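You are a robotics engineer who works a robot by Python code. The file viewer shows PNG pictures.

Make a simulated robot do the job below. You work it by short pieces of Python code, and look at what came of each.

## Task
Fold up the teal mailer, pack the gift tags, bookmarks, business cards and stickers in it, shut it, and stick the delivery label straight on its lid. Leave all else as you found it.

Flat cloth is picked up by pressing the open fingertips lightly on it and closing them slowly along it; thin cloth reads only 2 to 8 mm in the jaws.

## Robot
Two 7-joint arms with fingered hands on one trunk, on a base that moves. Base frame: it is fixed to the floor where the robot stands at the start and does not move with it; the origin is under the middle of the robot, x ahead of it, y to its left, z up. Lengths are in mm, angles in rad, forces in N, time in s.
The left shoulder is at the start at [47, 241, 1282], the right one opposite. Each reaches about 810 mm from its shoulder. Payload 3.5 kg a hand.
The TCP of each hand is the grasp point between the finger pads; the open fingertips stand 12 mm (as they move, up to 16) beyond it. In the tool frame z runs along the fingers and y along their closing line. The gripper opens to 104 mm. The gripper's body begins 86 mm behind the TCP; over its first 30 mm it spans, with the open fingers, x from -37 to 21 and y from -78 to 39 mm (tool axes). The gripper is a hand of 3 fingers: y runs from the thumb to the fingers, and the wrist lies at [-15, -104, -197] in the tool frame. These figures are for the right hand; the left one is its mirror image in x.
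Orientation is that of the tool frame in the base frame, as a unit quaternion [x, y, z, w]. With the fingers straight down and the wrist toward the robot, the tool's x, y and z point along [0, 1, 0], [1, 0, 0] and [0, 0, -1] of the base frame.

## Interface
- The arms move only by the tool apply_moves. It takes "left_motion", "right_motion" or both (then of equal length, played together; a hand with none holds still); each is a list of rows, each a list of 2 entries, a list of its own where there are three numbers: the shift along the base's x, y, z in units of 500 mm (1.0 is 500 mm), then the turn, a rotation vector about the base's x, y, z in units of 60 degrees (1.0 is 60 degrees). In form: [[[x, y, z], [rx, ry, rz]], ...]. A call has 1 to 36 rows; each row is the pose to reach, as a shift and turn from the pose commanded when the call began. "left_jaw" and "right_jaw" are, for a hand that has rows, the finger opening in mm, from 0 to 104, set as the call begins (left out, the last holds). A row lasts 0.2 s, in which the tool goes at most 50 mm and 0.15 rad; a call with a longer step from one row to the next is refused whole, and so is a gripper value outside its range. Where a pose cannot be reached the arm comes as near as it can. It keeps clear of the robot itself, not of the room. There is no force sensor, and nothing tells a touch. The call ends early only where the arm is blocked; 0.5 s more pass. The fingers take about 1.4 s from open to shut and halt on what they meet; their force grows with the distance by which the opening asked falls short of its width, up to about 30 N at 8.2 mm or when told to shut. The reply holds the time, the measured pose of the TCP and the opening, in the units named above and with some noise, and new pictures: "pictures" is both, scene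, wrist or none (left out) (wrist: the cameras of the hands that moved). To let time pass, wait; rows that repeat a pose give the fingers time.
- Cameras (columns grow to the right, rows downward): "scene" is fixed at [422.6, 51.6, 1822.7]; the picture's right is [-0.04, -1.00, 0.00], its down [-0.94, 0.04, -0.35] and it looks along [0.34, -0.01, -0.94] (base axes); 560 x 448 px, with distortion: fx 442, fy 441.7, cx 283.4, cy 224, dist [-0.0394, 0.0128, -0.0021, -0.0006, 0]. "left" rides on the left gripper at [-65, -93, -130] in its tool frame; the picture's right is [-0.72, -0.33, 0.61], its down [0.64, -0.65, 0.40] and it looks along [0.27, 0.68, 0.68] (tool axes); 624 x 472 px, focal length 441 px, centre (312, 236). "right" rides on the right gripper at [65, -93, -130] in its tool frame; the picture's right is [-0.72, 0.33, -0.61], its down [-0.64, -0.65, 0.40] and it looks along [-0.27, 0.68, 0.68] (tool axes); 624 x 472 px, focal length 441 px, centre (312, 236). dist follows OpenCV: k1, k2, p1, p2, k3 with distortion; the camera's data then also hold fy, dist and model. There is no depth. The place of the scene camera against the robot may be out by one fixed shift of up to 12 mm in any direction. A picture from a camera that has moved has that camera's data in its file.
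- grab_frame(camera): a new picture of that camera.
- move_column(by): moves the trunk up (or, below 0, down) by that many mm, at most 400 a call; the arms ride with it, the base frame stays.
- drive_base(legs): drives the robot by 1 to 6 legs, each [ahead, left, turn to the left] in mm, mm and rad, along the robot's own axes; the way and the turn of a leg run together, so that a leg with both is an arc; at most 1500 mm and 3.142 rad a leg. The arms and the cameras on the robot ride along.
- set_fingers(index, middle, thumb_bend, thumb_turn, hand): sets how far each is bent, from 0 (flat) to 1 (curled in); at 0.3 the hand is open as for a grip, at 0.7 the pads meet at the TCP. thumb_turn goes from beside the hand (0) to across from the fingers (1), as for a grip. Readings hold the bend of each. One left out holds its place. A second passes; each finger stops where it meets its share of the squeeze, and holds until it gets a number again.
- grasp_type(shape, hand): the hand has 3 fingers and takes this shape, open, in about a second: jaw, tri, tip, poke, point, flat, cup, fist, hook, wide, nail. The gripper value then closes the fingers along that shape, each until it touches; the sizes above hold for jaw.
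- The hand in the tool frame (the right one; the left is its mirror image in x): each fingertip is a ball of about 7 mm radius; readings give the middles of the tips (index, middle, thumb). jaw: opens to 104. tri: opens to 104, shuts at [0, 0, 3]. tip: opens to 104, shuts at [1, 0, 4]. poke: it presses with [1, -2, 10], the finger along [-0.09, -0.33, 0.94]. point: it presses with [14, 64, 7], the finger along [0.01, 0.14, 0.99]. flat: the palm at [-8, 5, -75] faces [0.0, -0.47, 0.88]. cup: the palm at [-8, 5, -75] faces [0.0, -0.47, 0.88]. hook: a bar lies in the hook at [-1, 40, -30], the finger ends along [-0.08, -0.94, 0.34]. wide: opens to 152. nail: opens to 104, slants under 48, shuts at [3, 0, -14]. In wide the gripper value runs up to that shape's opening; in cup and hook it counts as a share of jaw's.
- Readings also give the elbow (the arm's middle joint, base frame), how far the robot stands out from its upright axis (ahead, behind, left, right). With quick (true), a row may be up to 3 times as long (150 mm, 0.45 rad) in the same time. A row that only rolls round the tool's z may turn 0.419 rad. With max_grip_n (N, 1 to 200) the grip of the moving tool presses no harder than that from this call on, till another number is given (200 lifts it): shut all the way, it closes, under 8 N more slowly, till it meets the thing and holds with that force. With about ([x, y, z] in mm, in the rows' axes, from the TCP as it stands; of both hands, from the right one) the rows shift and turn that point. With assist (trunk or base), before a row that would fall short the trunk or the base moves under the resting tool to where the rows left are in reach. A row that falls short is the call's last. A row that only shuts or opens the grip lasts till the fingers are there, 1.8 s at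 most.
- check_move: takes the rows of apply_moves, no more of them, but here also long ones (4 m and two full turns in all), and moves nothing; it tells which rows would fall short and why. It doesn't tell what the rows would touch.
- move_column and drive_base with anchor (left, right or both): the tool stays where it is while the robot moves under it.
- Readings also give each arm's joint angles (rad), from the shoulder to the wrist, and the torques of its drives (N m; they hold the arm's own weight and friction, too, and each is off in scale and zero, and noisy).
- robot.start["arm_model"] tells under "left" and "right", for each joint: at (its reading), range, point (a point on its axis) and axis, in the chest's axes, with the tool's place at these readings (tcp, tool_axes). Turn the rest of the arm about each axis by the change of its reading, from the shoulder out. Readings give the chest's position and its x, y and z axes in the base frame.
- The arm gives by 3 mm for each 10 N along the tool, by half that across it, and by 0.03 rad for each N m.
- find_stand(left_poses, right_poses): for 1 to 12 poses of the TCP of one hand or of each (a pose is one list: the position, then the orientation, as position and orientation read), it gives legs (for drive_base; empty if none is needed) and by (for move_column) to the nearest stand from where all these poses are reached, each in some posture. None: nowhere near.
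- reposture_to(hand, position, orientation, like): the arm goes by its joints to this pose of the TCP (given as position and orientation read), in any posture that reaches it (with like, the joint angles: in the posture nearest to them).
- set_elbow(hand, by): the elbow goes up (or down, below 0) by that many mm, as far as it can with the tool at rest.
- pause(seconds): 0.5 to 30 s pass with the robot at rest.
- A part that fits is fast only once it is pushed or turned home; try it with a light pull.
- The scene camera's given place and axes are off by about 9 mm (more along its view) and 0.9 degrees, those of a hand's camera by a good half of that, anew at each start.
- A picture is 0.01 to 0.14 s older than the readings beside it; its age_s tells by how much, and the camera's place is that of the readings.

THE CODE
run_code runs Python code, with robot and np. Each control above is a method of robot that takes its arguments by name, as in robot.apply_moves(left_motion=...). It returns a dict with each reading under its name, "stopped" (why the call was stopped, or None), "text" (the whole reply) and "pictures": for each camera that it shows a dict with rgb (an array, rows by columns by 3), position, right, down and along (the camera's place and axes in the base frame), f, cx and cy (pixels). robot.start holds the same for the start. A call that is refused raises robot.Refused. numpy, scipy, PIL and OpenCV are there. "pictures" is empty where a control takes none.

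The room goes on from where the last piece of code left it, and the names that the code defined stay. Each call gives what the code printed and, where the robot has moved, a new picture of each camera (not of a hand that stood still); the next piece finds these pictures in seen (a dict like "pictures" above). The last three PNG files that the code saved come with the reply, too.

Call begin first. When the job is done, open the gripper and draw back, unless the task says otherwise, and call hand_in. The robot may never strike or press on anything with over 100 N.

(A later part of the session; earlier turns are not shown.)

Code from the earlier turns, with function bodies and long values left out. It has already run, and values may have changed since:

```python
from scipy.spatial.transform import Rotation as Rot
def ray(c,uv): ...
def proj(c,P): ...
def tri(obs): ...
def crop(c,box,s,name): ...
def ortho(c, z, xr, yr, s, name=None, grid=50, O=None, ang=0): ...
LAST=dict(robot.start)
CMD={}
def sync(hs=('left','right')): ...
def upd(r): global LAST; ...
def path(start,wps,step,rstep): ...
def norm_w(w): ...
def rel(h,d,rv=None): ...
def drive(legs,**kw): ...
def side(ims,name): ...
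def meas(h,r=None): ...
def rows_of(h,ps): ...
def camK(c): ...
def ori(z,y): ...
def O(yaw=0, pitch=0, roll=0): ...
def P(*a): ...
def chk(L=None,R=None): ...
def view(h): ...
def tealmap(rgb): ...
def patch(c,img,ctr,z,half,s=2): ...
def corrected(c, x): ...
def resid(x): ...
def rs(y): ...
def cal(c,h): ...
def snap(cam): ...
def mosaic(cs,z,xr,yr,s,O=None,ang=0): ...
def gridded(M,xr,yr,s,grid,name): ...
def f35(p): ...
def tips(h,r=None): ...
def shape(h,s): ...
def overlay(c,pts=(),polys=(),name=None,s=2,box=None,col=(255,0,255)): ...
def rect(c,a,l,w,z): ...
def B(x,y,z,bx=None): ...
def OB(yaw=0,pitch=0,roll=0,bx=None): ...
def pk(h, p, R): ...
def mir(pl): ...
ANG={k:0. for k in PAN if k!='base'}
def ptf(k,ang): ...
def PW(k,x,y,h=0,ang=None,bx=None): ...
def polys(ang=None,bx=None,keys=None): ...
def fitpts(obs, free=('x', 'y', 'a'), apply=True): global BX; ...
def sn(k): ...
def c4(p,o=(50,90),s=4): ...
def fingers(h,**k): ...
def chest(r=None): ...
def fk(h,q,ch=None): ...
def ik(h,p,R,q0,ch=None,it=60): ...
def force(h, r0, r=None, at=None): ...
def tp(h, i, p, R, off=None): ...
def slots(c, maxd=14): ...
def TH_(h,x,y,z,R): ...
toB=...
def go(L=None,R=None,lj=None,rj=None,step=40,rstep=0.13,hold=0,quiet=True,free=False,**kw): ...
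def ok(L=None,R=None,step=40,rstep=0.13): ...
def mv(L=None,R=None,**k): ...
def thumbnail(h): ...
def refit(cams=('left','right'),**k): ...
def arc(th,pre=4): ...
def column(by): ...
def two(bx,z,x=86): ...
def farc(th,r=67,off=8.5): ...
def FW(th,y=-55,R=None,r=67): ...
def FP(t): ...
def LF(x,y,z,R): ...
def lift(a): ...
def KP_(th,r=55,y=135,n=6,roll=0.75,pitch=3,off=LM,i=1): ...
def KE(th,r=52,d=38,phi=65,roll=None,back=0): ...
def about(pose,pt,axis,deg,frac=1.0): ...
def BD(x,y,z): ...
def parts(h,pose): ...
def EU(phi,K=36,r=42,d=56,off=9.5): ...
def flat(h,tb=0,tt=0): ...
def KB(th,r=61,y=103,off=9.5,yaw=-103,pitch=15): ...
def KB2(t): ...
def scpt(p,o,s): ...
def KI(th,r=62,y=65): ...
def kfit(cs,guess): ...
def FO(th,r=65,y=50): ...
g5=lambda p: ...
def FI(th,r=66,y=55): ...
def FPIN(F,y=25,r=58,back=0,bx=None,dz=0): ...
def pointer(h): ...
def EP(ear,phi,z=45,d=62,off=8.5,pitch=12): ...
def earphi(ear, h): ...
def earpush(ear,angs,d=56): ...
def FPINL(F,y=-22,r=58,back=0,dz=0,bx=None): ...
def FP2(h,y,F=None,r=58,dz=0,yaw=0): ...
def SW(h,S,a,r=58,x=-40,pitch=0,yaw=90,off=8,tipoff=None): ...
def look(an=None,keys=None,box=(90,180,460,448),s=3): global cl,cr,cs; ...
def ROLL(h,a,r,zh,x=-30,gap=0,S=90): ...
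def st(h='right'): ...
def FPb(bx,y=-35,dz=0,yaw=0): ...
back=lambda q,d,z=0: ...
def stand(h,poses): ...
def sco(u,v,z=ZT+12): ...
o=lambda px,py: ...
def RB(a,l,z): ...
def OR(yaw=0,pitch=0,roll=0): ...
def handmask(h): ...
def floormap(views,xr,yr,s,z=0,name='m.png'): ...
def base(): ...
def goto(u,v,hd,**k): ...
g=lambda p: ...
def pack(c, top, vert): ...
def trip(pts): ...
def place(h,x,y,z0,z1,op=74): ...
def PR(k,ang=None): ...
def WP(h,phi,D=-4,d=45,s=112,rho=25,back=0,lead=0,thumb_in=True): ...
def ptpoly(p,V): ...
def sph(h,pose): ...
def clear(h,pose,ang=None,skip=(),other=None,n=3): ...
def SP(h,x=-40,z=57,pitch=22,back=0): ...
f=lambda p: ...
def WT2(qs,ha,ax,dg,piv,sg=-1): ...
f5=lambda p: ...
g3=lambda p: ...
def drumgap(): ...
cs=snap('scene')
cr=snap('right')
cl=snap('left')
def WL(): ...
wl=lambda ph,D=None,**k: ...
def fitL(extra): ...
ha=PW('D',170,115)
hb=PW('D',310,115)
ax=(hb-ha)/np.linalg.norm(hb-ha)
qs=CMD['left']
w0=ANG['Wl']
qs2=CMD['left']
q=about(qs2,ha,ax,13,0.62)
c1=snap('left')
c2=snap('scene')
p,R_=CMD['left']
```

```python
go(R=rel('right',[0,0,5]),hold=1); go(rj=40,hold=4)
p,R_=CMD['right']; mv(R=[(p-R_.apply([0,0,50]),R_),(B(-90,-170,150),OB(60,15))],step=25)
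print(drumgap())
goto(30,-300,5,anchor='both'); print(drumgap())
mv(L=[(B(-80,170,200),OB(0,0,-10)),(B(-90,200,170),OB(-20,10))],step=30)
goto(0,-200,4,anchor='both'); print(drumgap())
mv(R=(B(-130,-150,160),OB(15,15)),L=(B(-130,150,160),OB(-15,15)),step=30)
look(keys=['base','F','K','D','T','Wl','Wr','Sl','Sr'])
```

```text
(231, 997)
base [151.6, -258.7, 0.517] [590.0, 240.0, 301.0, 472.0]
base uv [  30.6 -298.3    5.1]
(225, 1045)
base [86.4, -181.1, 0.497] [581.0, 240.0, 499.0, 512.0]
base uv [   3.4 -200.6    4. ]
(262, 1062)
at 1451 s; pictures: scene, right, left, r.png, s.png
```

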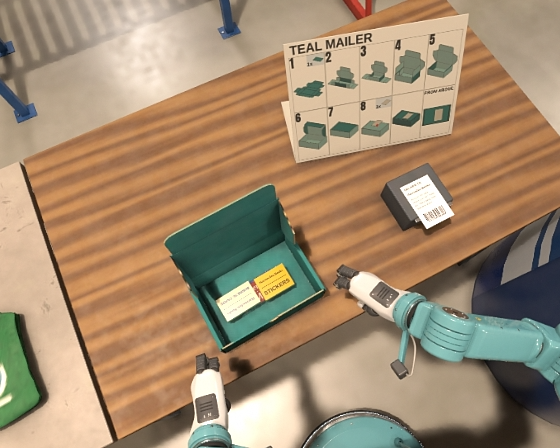

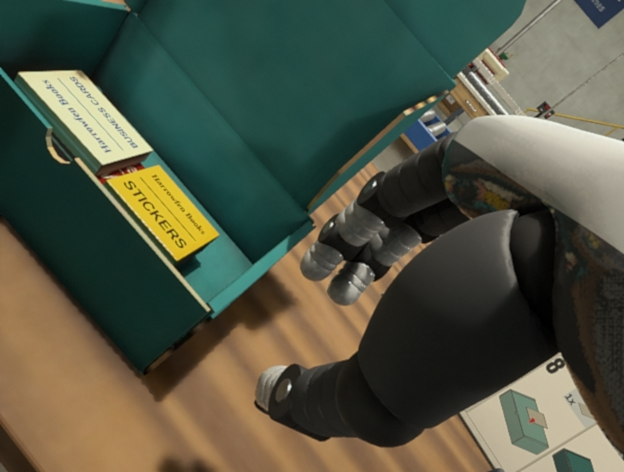

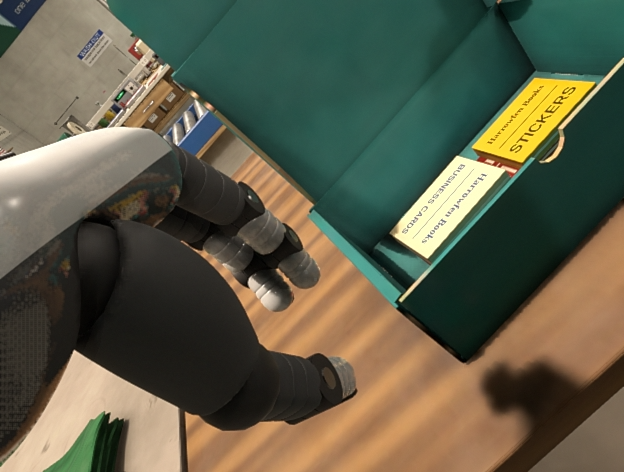

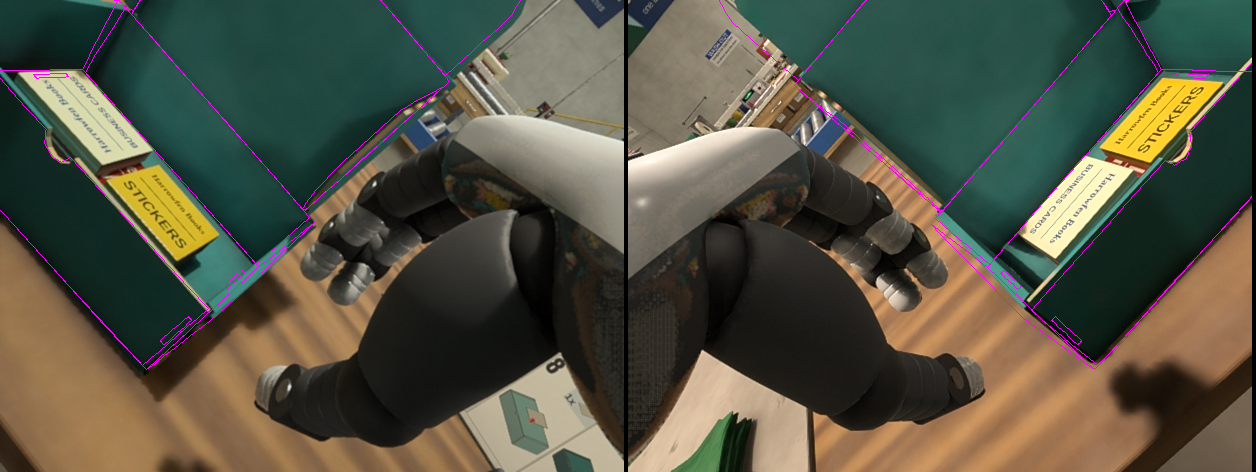

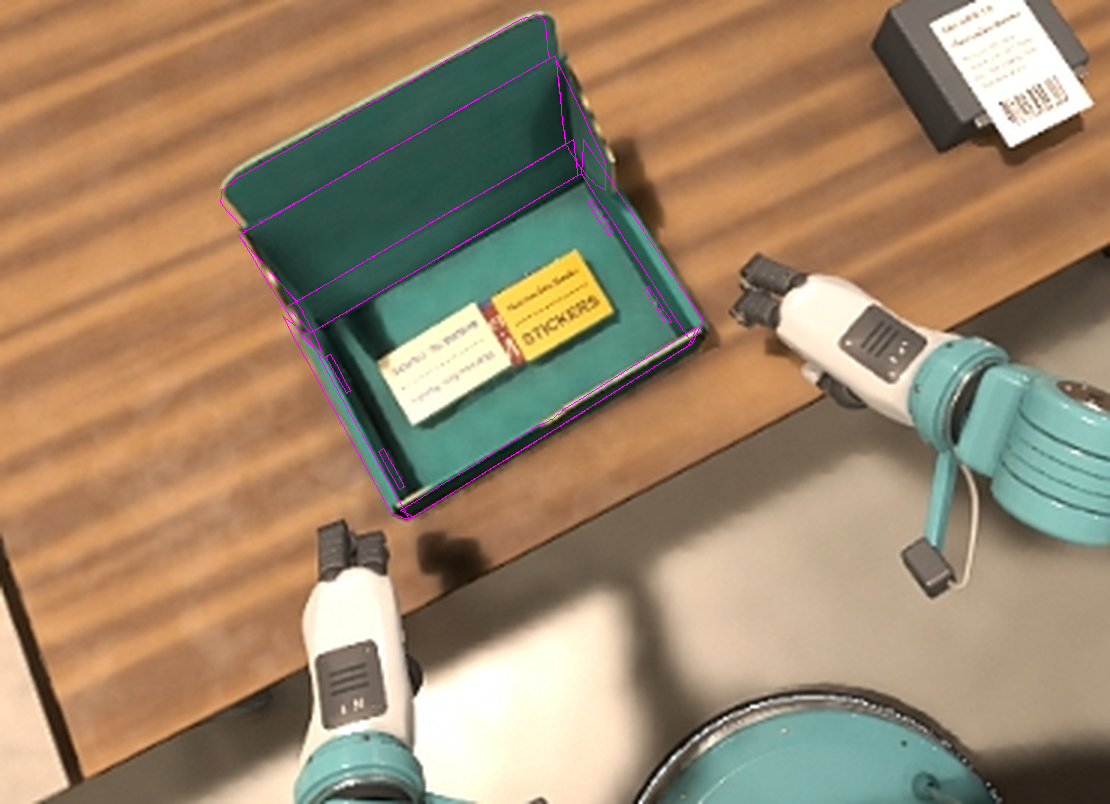

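```python
side([overlay(cl,polys=polys(keys=['Wl','Sl','Il']),s=3,box=(150,40,370,260)),overlay(cr,polys=polys(keys=['Wr','Sr','Ir']),s=3,box=(270,50,490,270))],'a.png')
def TP(T,D=0,r=50,y=-30,back=0,lead=0):
    an=dict(ANG,D=D,T=T); p=PW('T',317+r,y,0,an); R=PR('T',dict(an,T=T+lead))
    z=R@P(-1,0,0); yy=R@P(0,0,-1); x=np.cross(yy,z)
    return (p-back*z,Rot.from_matrix(np.c_[x,yy,z]))
TT=[(0,1),(10,0),(20,-2),(35,-4),(50,-6),(65,-8),(80,-10),(92,-12),(102,-12)]
for T,D in TT: print(T,clear('right',TP(T,D),dict(ANG,T=T,D=D),skip=('T',),other=CMD['left']),parts('right',TP(T,D)))
for sh in (0,-80,-130):
    W=[TP(0,1,back=60)]+[TP(T,D) for T,D in TT]
    r=robot.check_move(right_motion=rows_of('right',[(p+BD(sh,0,0),R) for p,R in W])); print(sh,[v for k,v in r.items() if 'short' in k])
```

```text
0 [(70, 'thm', 'D'), (82, 'kn', 'D'), (96, 'thb', 'D')] {'cam': array([  7.,  35., 419.]), 'wrist': array([ -1., -45., 487.]), 'tcp': array([ 95., -30., 286.])}
10 [(70, 'thm', 'D'), (82, 'kn', 'D'), (96, 'thb', 'D')] {'cam': array([-18.,  35., 404.]), 'wrist': array([-37., -45., 469.]), 'tcp': array([ 90., -30., 285.])}
20 [(70, 'thm', 'D'), (82, 'kn', 'D'), (96, 'thb', 'D')] {'cam': array([-35.,  35., 386.]), 'wrist': array([-62., -45., 448.]), 'tcp': array([ 88., -30., 284.])}
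35 [(70, 'thm', 'D'), (82, 'kn', 'D'), (96, 'thb', 'D')] {'cam': array([-59.,  35., 351.]), 'wrist': array([-100.,  -45.,  405.]), 'tcp': array([ 83., -30., 279.])}
50 [(70, 'thm', 'D'), (82, 'kn', 'D'), (87, 'thm', 'Wr')] {'cam': array([-76.,  35., 310.]), 'wrist': array([-128.,  -45.,  353.]), 'tcp': array([ 79., -30., 272.])}
65 [(70, 'thm', 'D'), (77, 'thm', 'Wr'), (80, 'thb', 'Wr')] {'cam': array([-83.,  35., 264.]), 'wrist': array([-143.,  -45.,  295.]), 'tcp': array([ 77., -30., 262.])}
80 [(69, 'thm', 'D'), (70, 'thm', 'Wr'), (71, 'thb', 'Wr')] {'cam': array([-79.,  35., 217.]), 'wrist': array([-145.,  -45.,  234.]), 'tcp': array([ 77., -30., 251.])}
92 [(63, 'wrist', 'F'), (65, 'thm', 'D'), (67, 'thb', 'Wr')] {'cam': array([-68.,  35., 181.]), 'wrist': array([-136.,  -45.,  186.]), 'tcp': array([ 80., -30., 242.])}
102 [(18, 'wrist', 'F'), (50, 'cam', 'F'), (53, 'wrist', 'Ir')] {'cam': array([-57.,  35., 148.]), 'wrist': array([-124.,  -45.,  141.]), 'tcp': array([ 78., -30., 233.])}
0 ['row 1, 2 (row 1: the arm is stretched; short by 17.0 mm and 0.017 rad; another posture of the arm reaches the last pose; with assist the robot looks for a place from which the rows are in reach)']
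-80 []
-130 []
at 1451 s; pictures: scene, a.png
```

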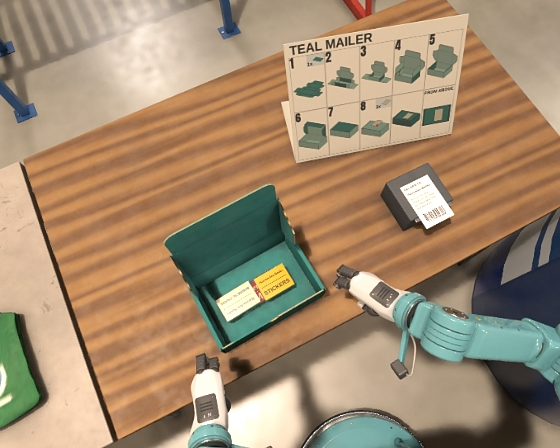

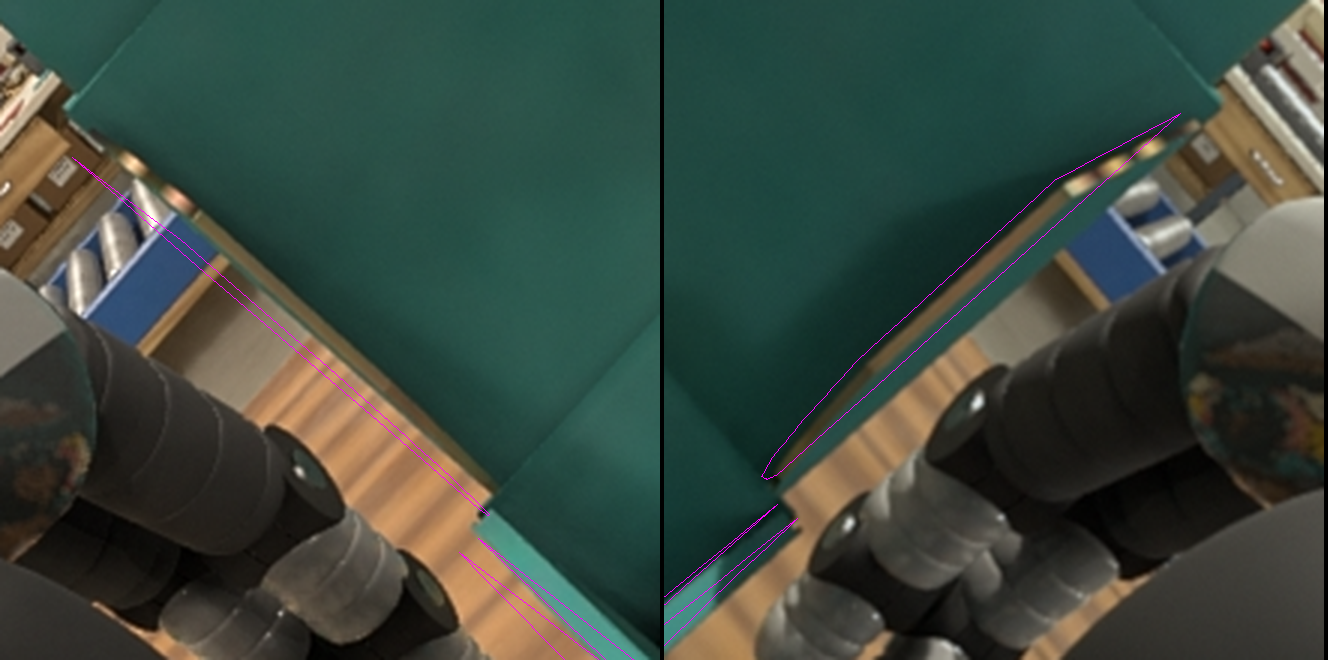

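```python
mv(L=(B(-40,250,150),OB(-45,15)),R=[(B(-70,-110,280),OB(5,5)),(B(10,-40,370),OB(0,0))],step=30)
goto(95,-195,4,anchor='both'); print(drumgap())
mv(R=[(B(95,-30,375),OB(0,0)),TP(0,1,back=50)],step=20)
look(keys=['base','F','K','D','T','Wl','Wr'],box=(90,130,460,400))
```

```text
base [161.9, -145.2, 0.501] [596.0, 240.0, 576.0, 332.0]
base uv [  87.  -199.3    4.2]
(506, 1202)
at 1458 s; pictures: scene, right, left, r.png, s.png
```

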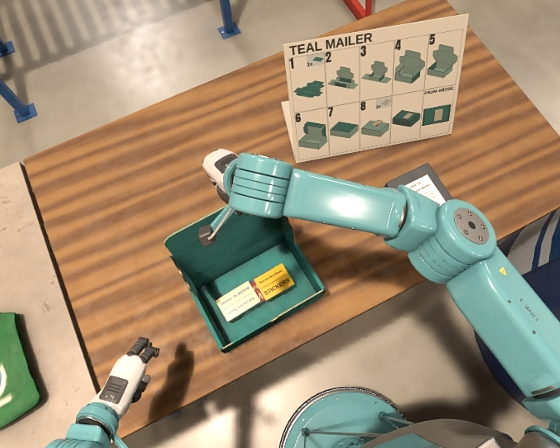

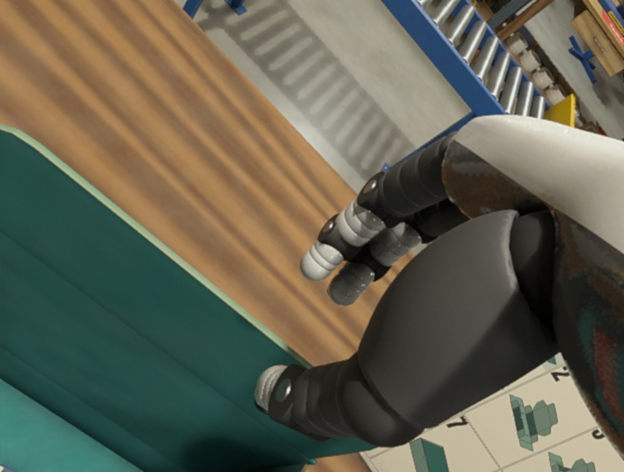

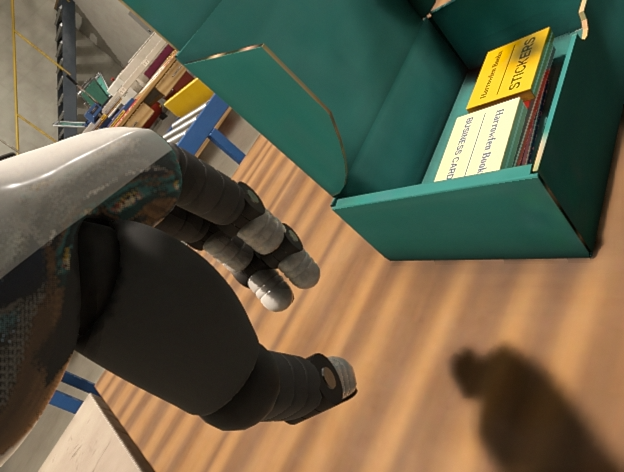

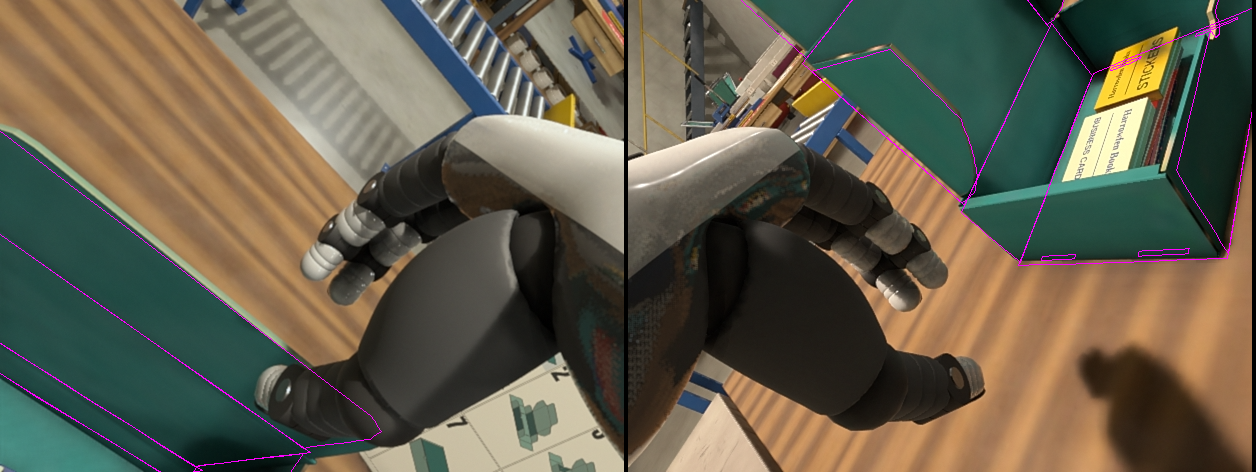

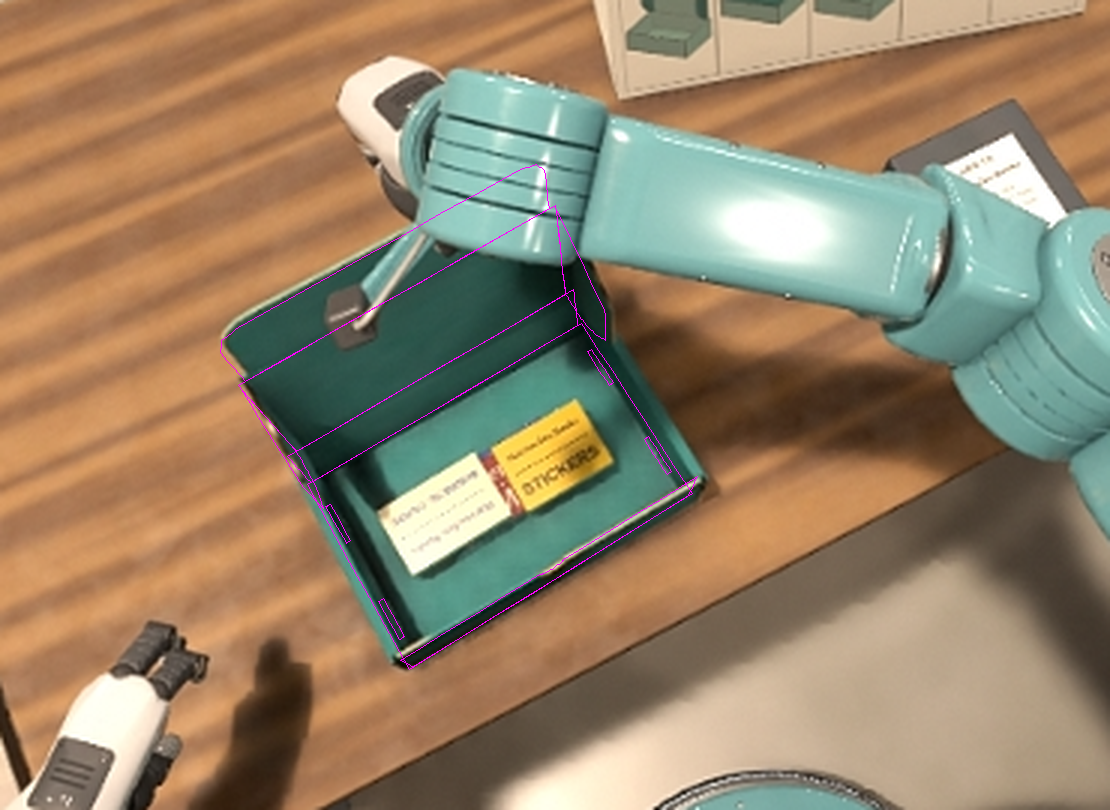

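```python
mv(R=TP(0,0.5),step=12)
go(rj=0,hold=6); st()
print(ok(R=[TP(T,D) for T,D in TT[1:]]))
go(R=[TP(T,D) for T,D in TT[1:6]],step=5,rstep=0.07,hold=1); st()
look(dict(ANG,T=65,D=-8),keys=['base','F','K','D','T','Wl','Wr'],box=(90,130,460,400))
```

```text
0.0 [array([ 99. , -25.6, 283. ]), array([ 99.1, -43.6, 282.5]), array([ 87.5, -31.2, 284.1])] [0.71, 0.71, 0.68, 1.0] [ 0.1 -1.3  0.3]
True
OFF right at [ 691.6  -178.01 1071.1 ] err [-0.02 -0.94  8.41] rot err [ 0.01 -0.01 -0.  ] w 0.0
0.0 [array([ 82.6, -24.7, 271.7]), array([ 82. , -41.6, 272. ]), array([ 73.5, -30.8, 264.3])] [0.7, 0.71, 0.68, 1.0] [-0.  -0.9  8.4]
at 1466 s; pictures: scene, right, r.png, s.png
```

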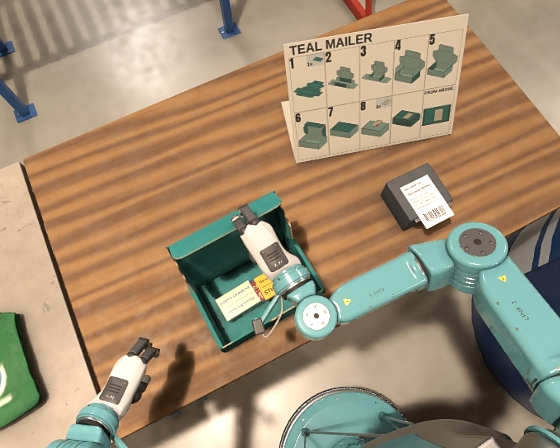

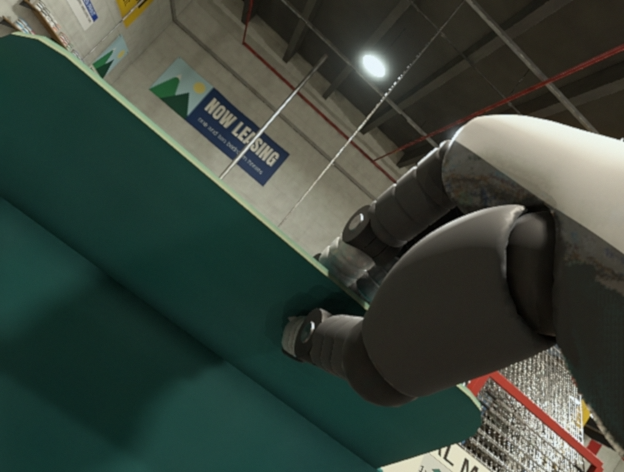

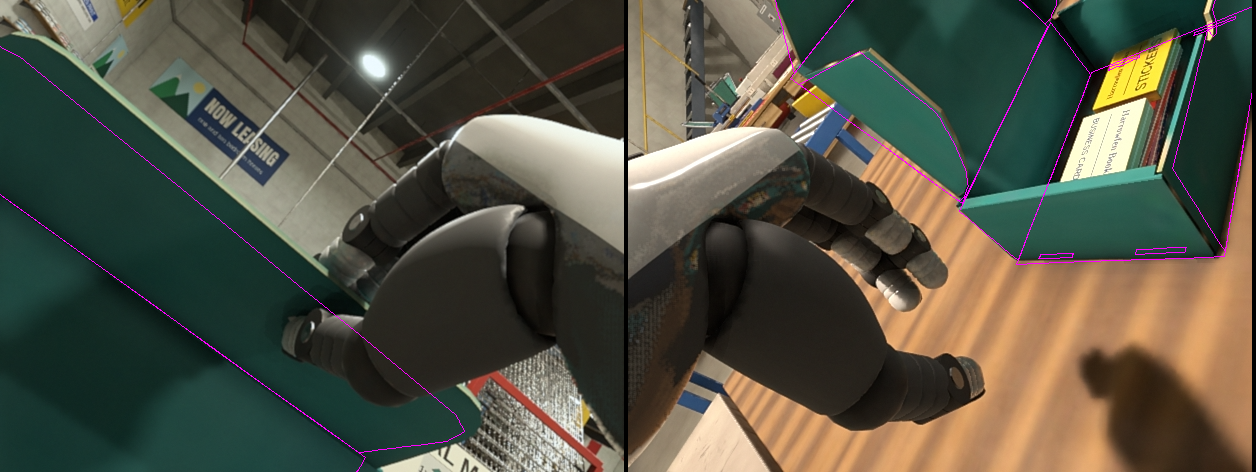

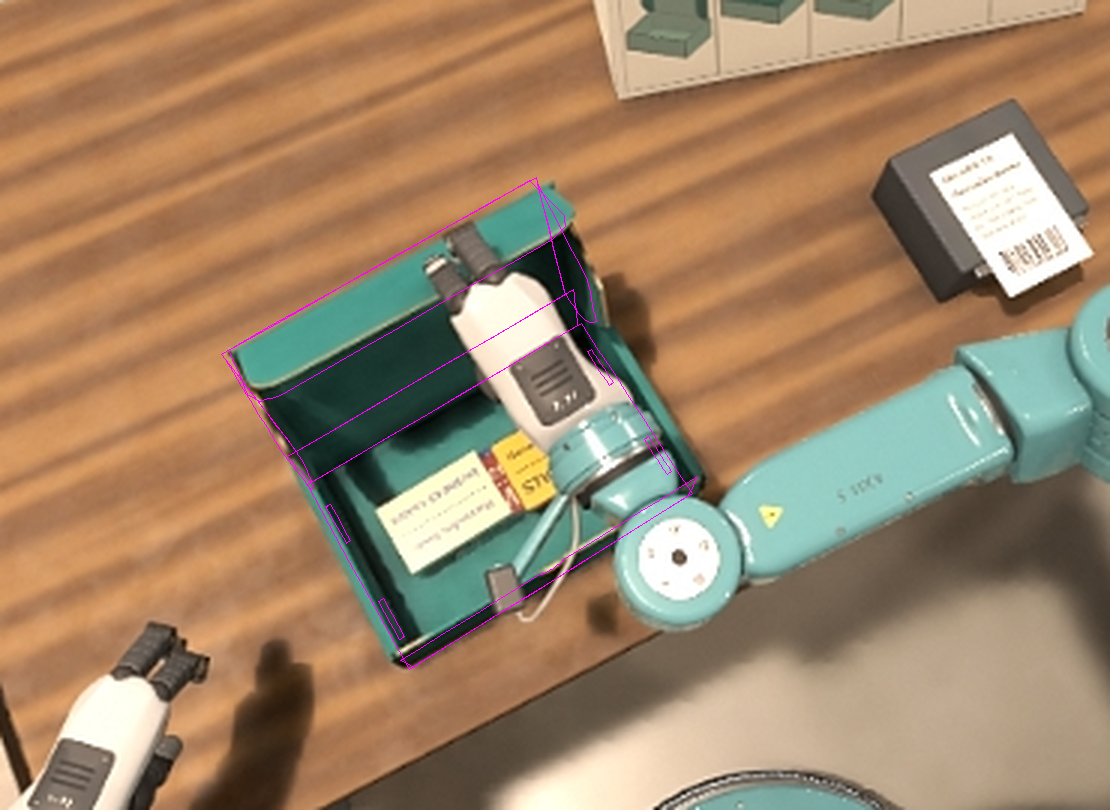

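```python
f=lambda p:scpt(p,(90,130),3)
ANG['T']=55;ANG['D']=-6
fitpts([(cs,f((398,655)),'F',-160,122.5),(cs,f((233,352)),'D',317,115),(cs,f((553,184)),'D',317,-115),(cl,(165,66),'D',317,115),(cl,(240,49),'Wl',287,184),(cl,(591,256),'base',-83,127),(cl,(389,261),'base',82,127),(cr,(377,466),'T',317,-110),(cr,(40,36),'T',390,93),(cr,(468,387),'T',390,-93)],free=('x','y','a','D','T'))
r0=dict(LAST); q=CMD['right']
for dz in (3,6,9):
    go(R=(q[0]+P(0,0,dz),q[1]),hold=2); print(dz,(meas('right')[0]-q[0]).round(1),force('right',r0).round(1))
```

```text
{'x': np.float64(613.1), 'y': np.float64(-153.3), 'a': np.float64(3.9), 'D': np.float64(-4.8), 'T': np.float64(53.2)} res [ 1.3  3.5  2.7  5.6  1.5  3.5  3.8  9.7  7.6 10.3]
OFF right at [ 690.39 -177.78 1071.  ] err [-1.24 -0.72  5.31] rot err [ 0.01 -0.01  0.  ] w 0.0
3 [-1.2 -0.7  8.3] [ 0.8  1.9 -3.8]
6 [-0.8  0.1 10.2] [ 1.3  1.5 -6. ]
9 [ 0.8 -0.2 10.9] [ 0.9  1.1 -8.6]
at 1468 s; pictures: scene, right
```

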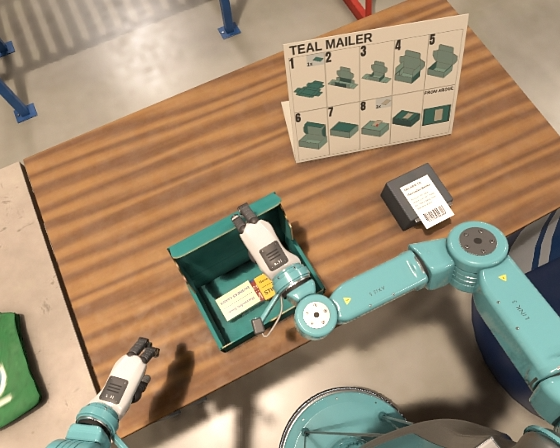

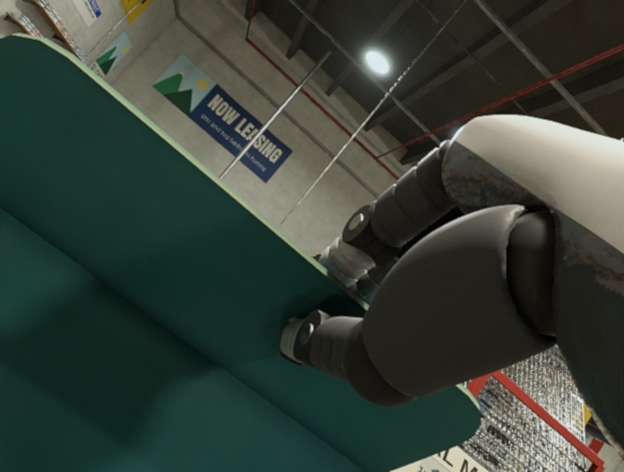

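```python
mv(L=(B(-30,270,235),OB(-50,15)),step=30)
go(R=[TP(T,D) for T,D in [(65,-8),(80,-10),(92,-12)]],step=5,rstep=0.07,hold=1); st()
look(dict(ANG,T=85,D=-10),keys=['base','F','K','D','T','Wl','Wr'],box=(90,130,460,400))
crop(cl,(150,0,550,300),3,'l.png')
```

```text
0.0 [array([ 83.9, -23.8, 248. ]), array([ 83.7, -40.8, 247.5]), array([ 79.4, -29.7, 237.3])] [0.71, 0.71, 0.68, 1.0] [-0.5  0.   4.1]
at 1472 s; pictures: scene, right, left, r.png, s.png, l.png
```

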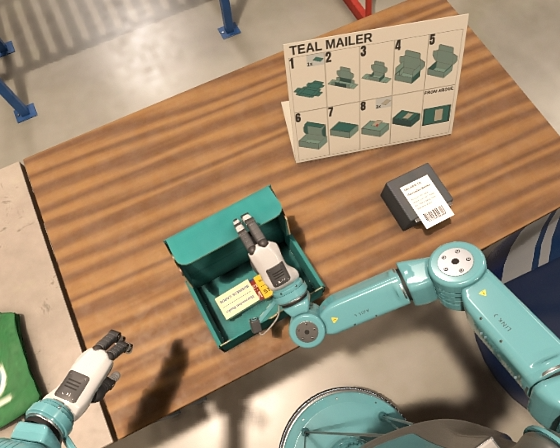

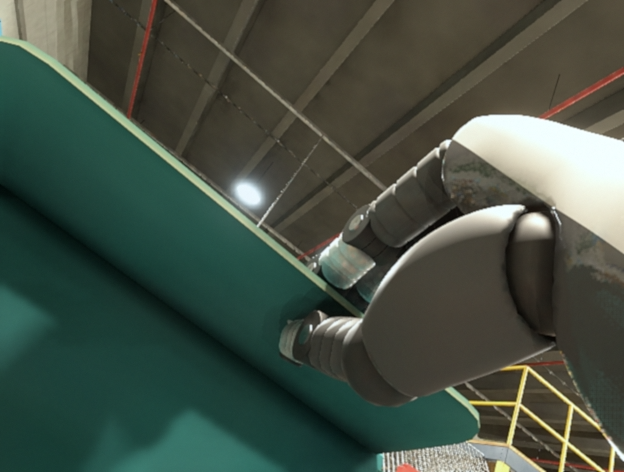

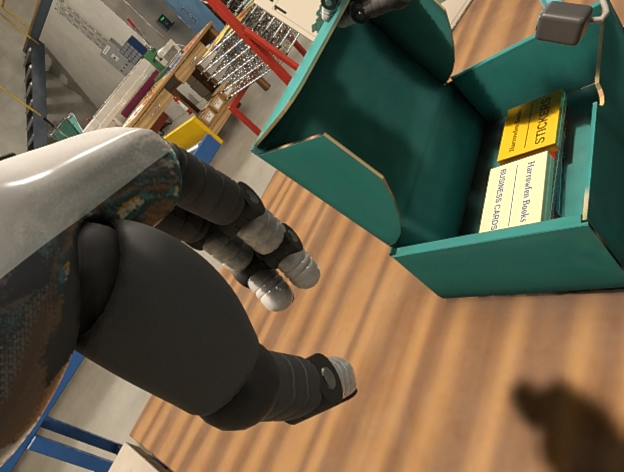

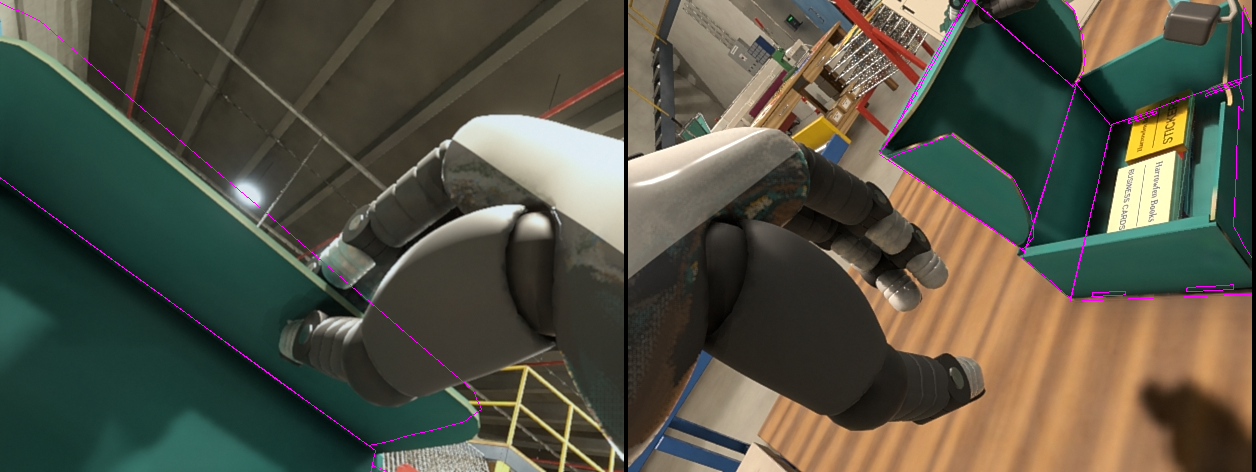

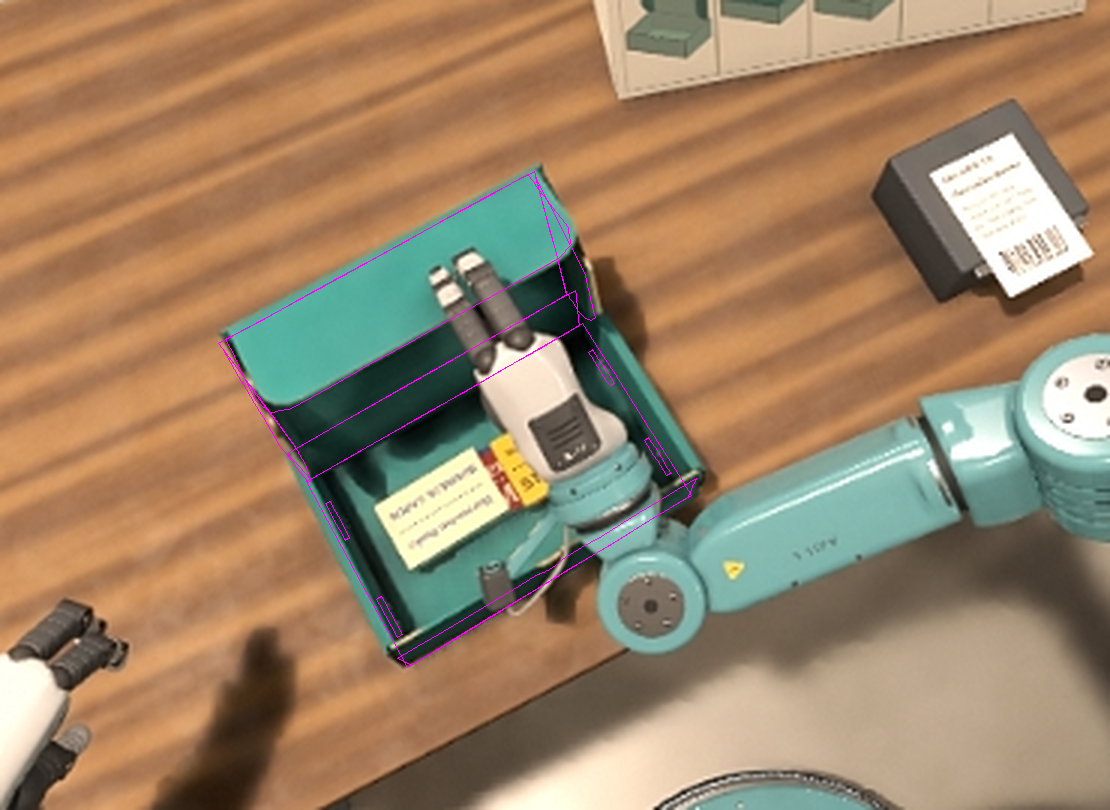

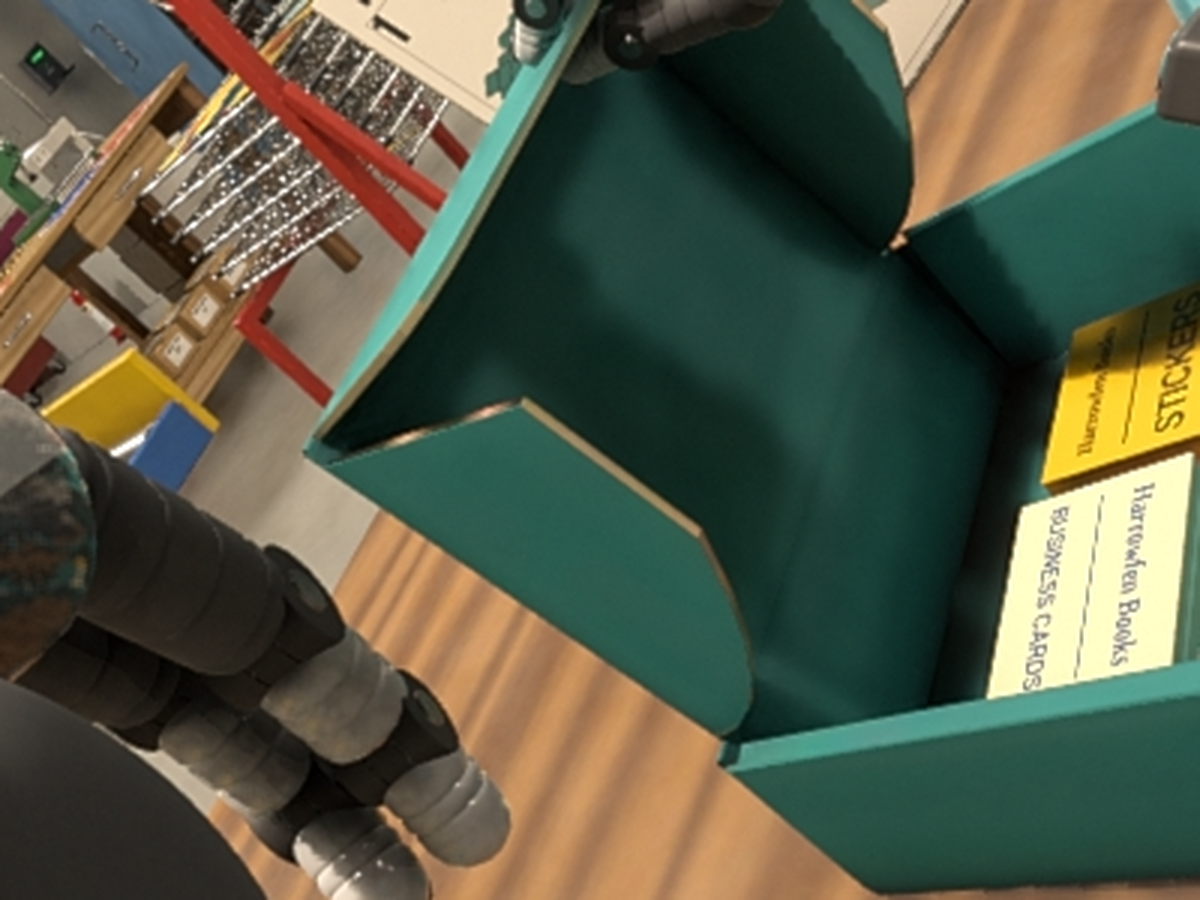

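```python
go(R=TP(102,-13),step=5,rstep=0.07,hold=1); st()
c1=snap('left')
go(R=[TP(T,D) for T,D in [(90,-10),(75,-5),(64,0),(62,3)]],step=5,rstep=0.07,hold=1); st()
go(rj=36,hold=5)
p,R_=CMD['right']; mv(R=(p-R_.apply([0,0,55]),R_),step=15)
ANG['T']=62; ANG['D']=2
look(keys=['base','F','K','D','T','Wl','Wr'],box=(90,130,460,400))
crop(cl,(150,0,550,300),3,'l.png')
```

```text
OFF right at [ 695.53 -177.6  1038.5 ] err [-0.47  0.13  4.97] rot err [ 0.01 -0.01 -0.  ] w 0.0
0.0 [array([ 85. , -23.8, 241.1]), array([ 84.9, -40.7, 240.7]), array([ 82.2, -29.6, 229.9])] [0.71, 0.71, 0.68, 1.0] [-0.5  0.1  5. ]
0.0 [array([ 45.8, -25.6, 261.3]), array([ 46.4, -42.2, 261.3]), array([ 39.8, -31.1, 250.3])] [0.71, 0.71, 0.68, 1.0] [-0.8 -0.9  0.8]
at 1479 s; pictures: scene, right, r.png, s.png, l.png
```

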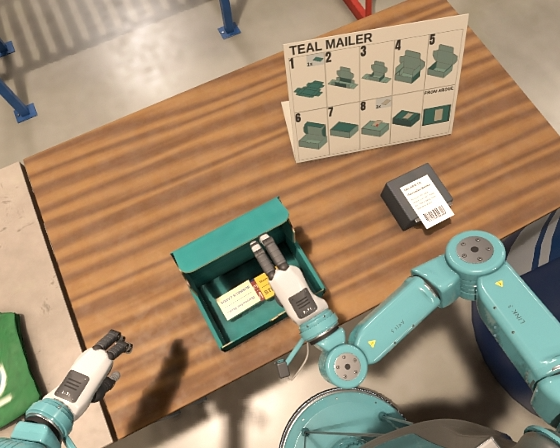

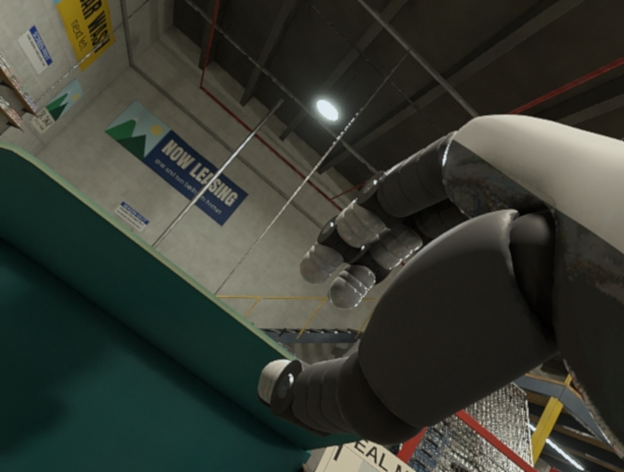

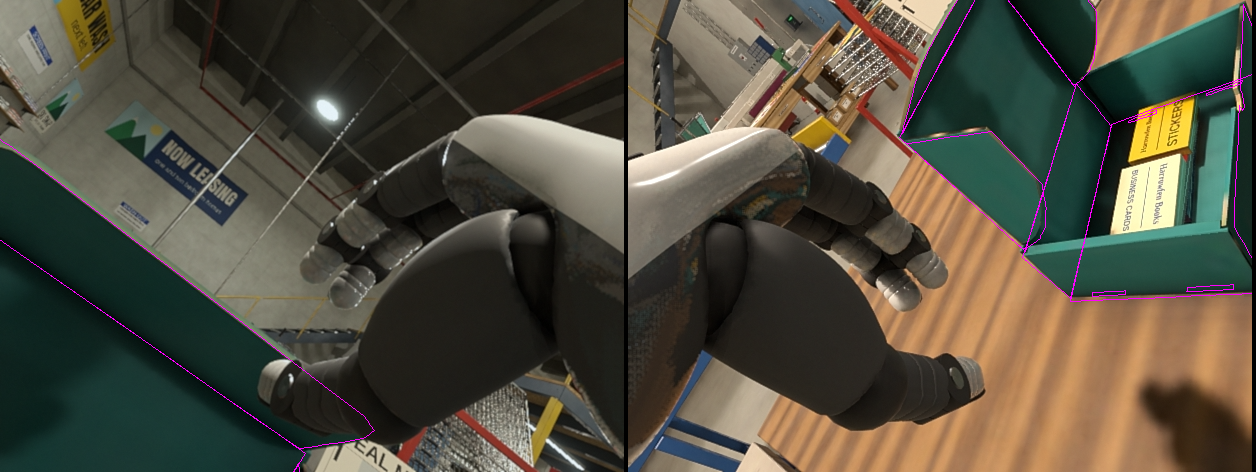

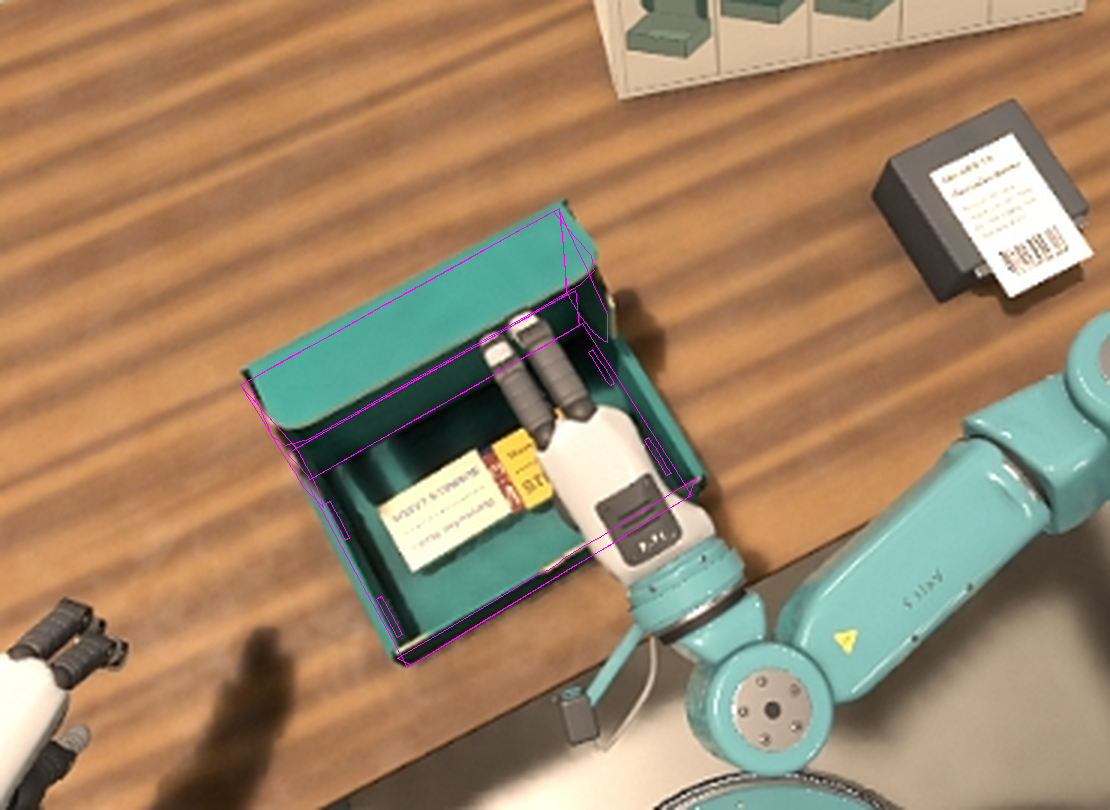

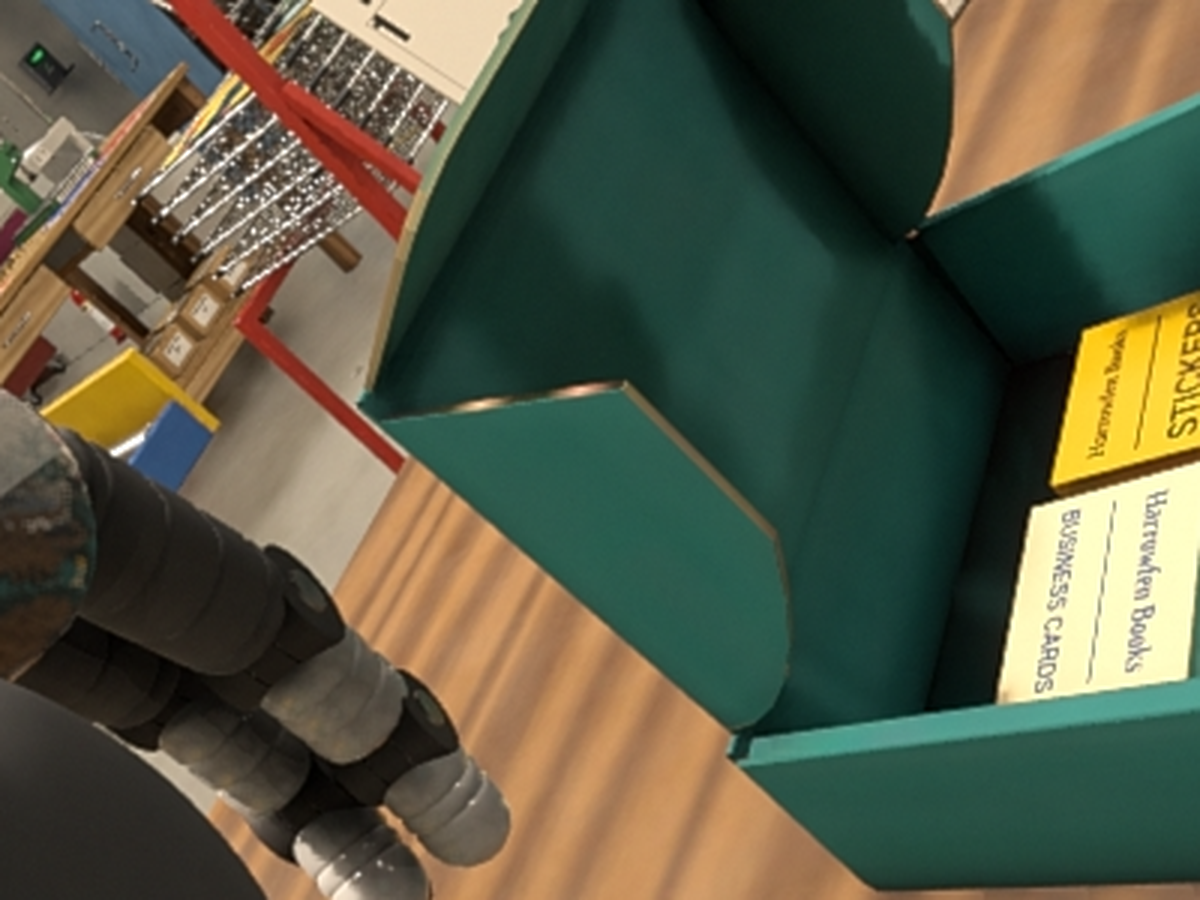

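```python
g=lambda p:scpt(p,(150,0),3); f=lambda p:scpt(p,(90,130),3)
for nm,obs in [('lid top left',[(cl,g((361,404))),(cs,f((245,371)))]),('lid top right',[(cr,(309,454)),(cs,f((565,201)))]),('wing L corner',[(cl,g((623,385)))]),('F top left',[(cl,(584,222)),(cs,f((397,653)))])]:
    if len(obs)>1: X,e=tri(obs); print(nm,toB(X).round(1),e)
def ony(c,uv,y):
    p,v=ray(c,uv); pb=toB(p); vb=toB(p+v)-pb; return (pb+vb*(y-pb[1])/vb[1]).round(1)
for nm,uv,y in [('lid corner',g((361,404)),116.5),('lid hinge',g((735,733)),116.5),('S top rear',g((737,762)),129),('S bottom rear',g((877,889)),127),('F top',(584,222),122.5),('S top front',(586,227),129),('wing corner',g((623,387)),114),('wing rear',g((775,535)),114)]:
    print(nm,ony(cl,uv,y))
print('model',toB(PW('D',317,115)).round(1),toB(PW('D',158,115)).round(1),toB(PW('F',-160,122.5)).round(1))
crop(cl,(480,150,624,320),6,'l.png')
```

```text
lid top left [ 96.7 108.3 235.5] [0.0, 0.0]
lid top right [  92.6 -119.9  236.2] [0.5, 0.5]
F top left [-77.  121.4  85.4] [3.7, 3.7]
lid corner [ 86.5 116.5 239.3]
lid hinge [ 79.5 116.5  88.8]
S top rear [ 73.3 129.   90.7]
S bottom rear [ 74.7 127.   12.3]
F top [-73.5 122.5  86.1]
S top front [-75.9 129.   89. ]
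wing corner [ 21.6 114.  211.6]
wing rear [ 17.9 114.  157. ]
model [ 89.9 115.  235.8] [ 86.4 115.   76.9] [-83.4 122.5  79. ]
at 1479 s; pictures: l.png
```

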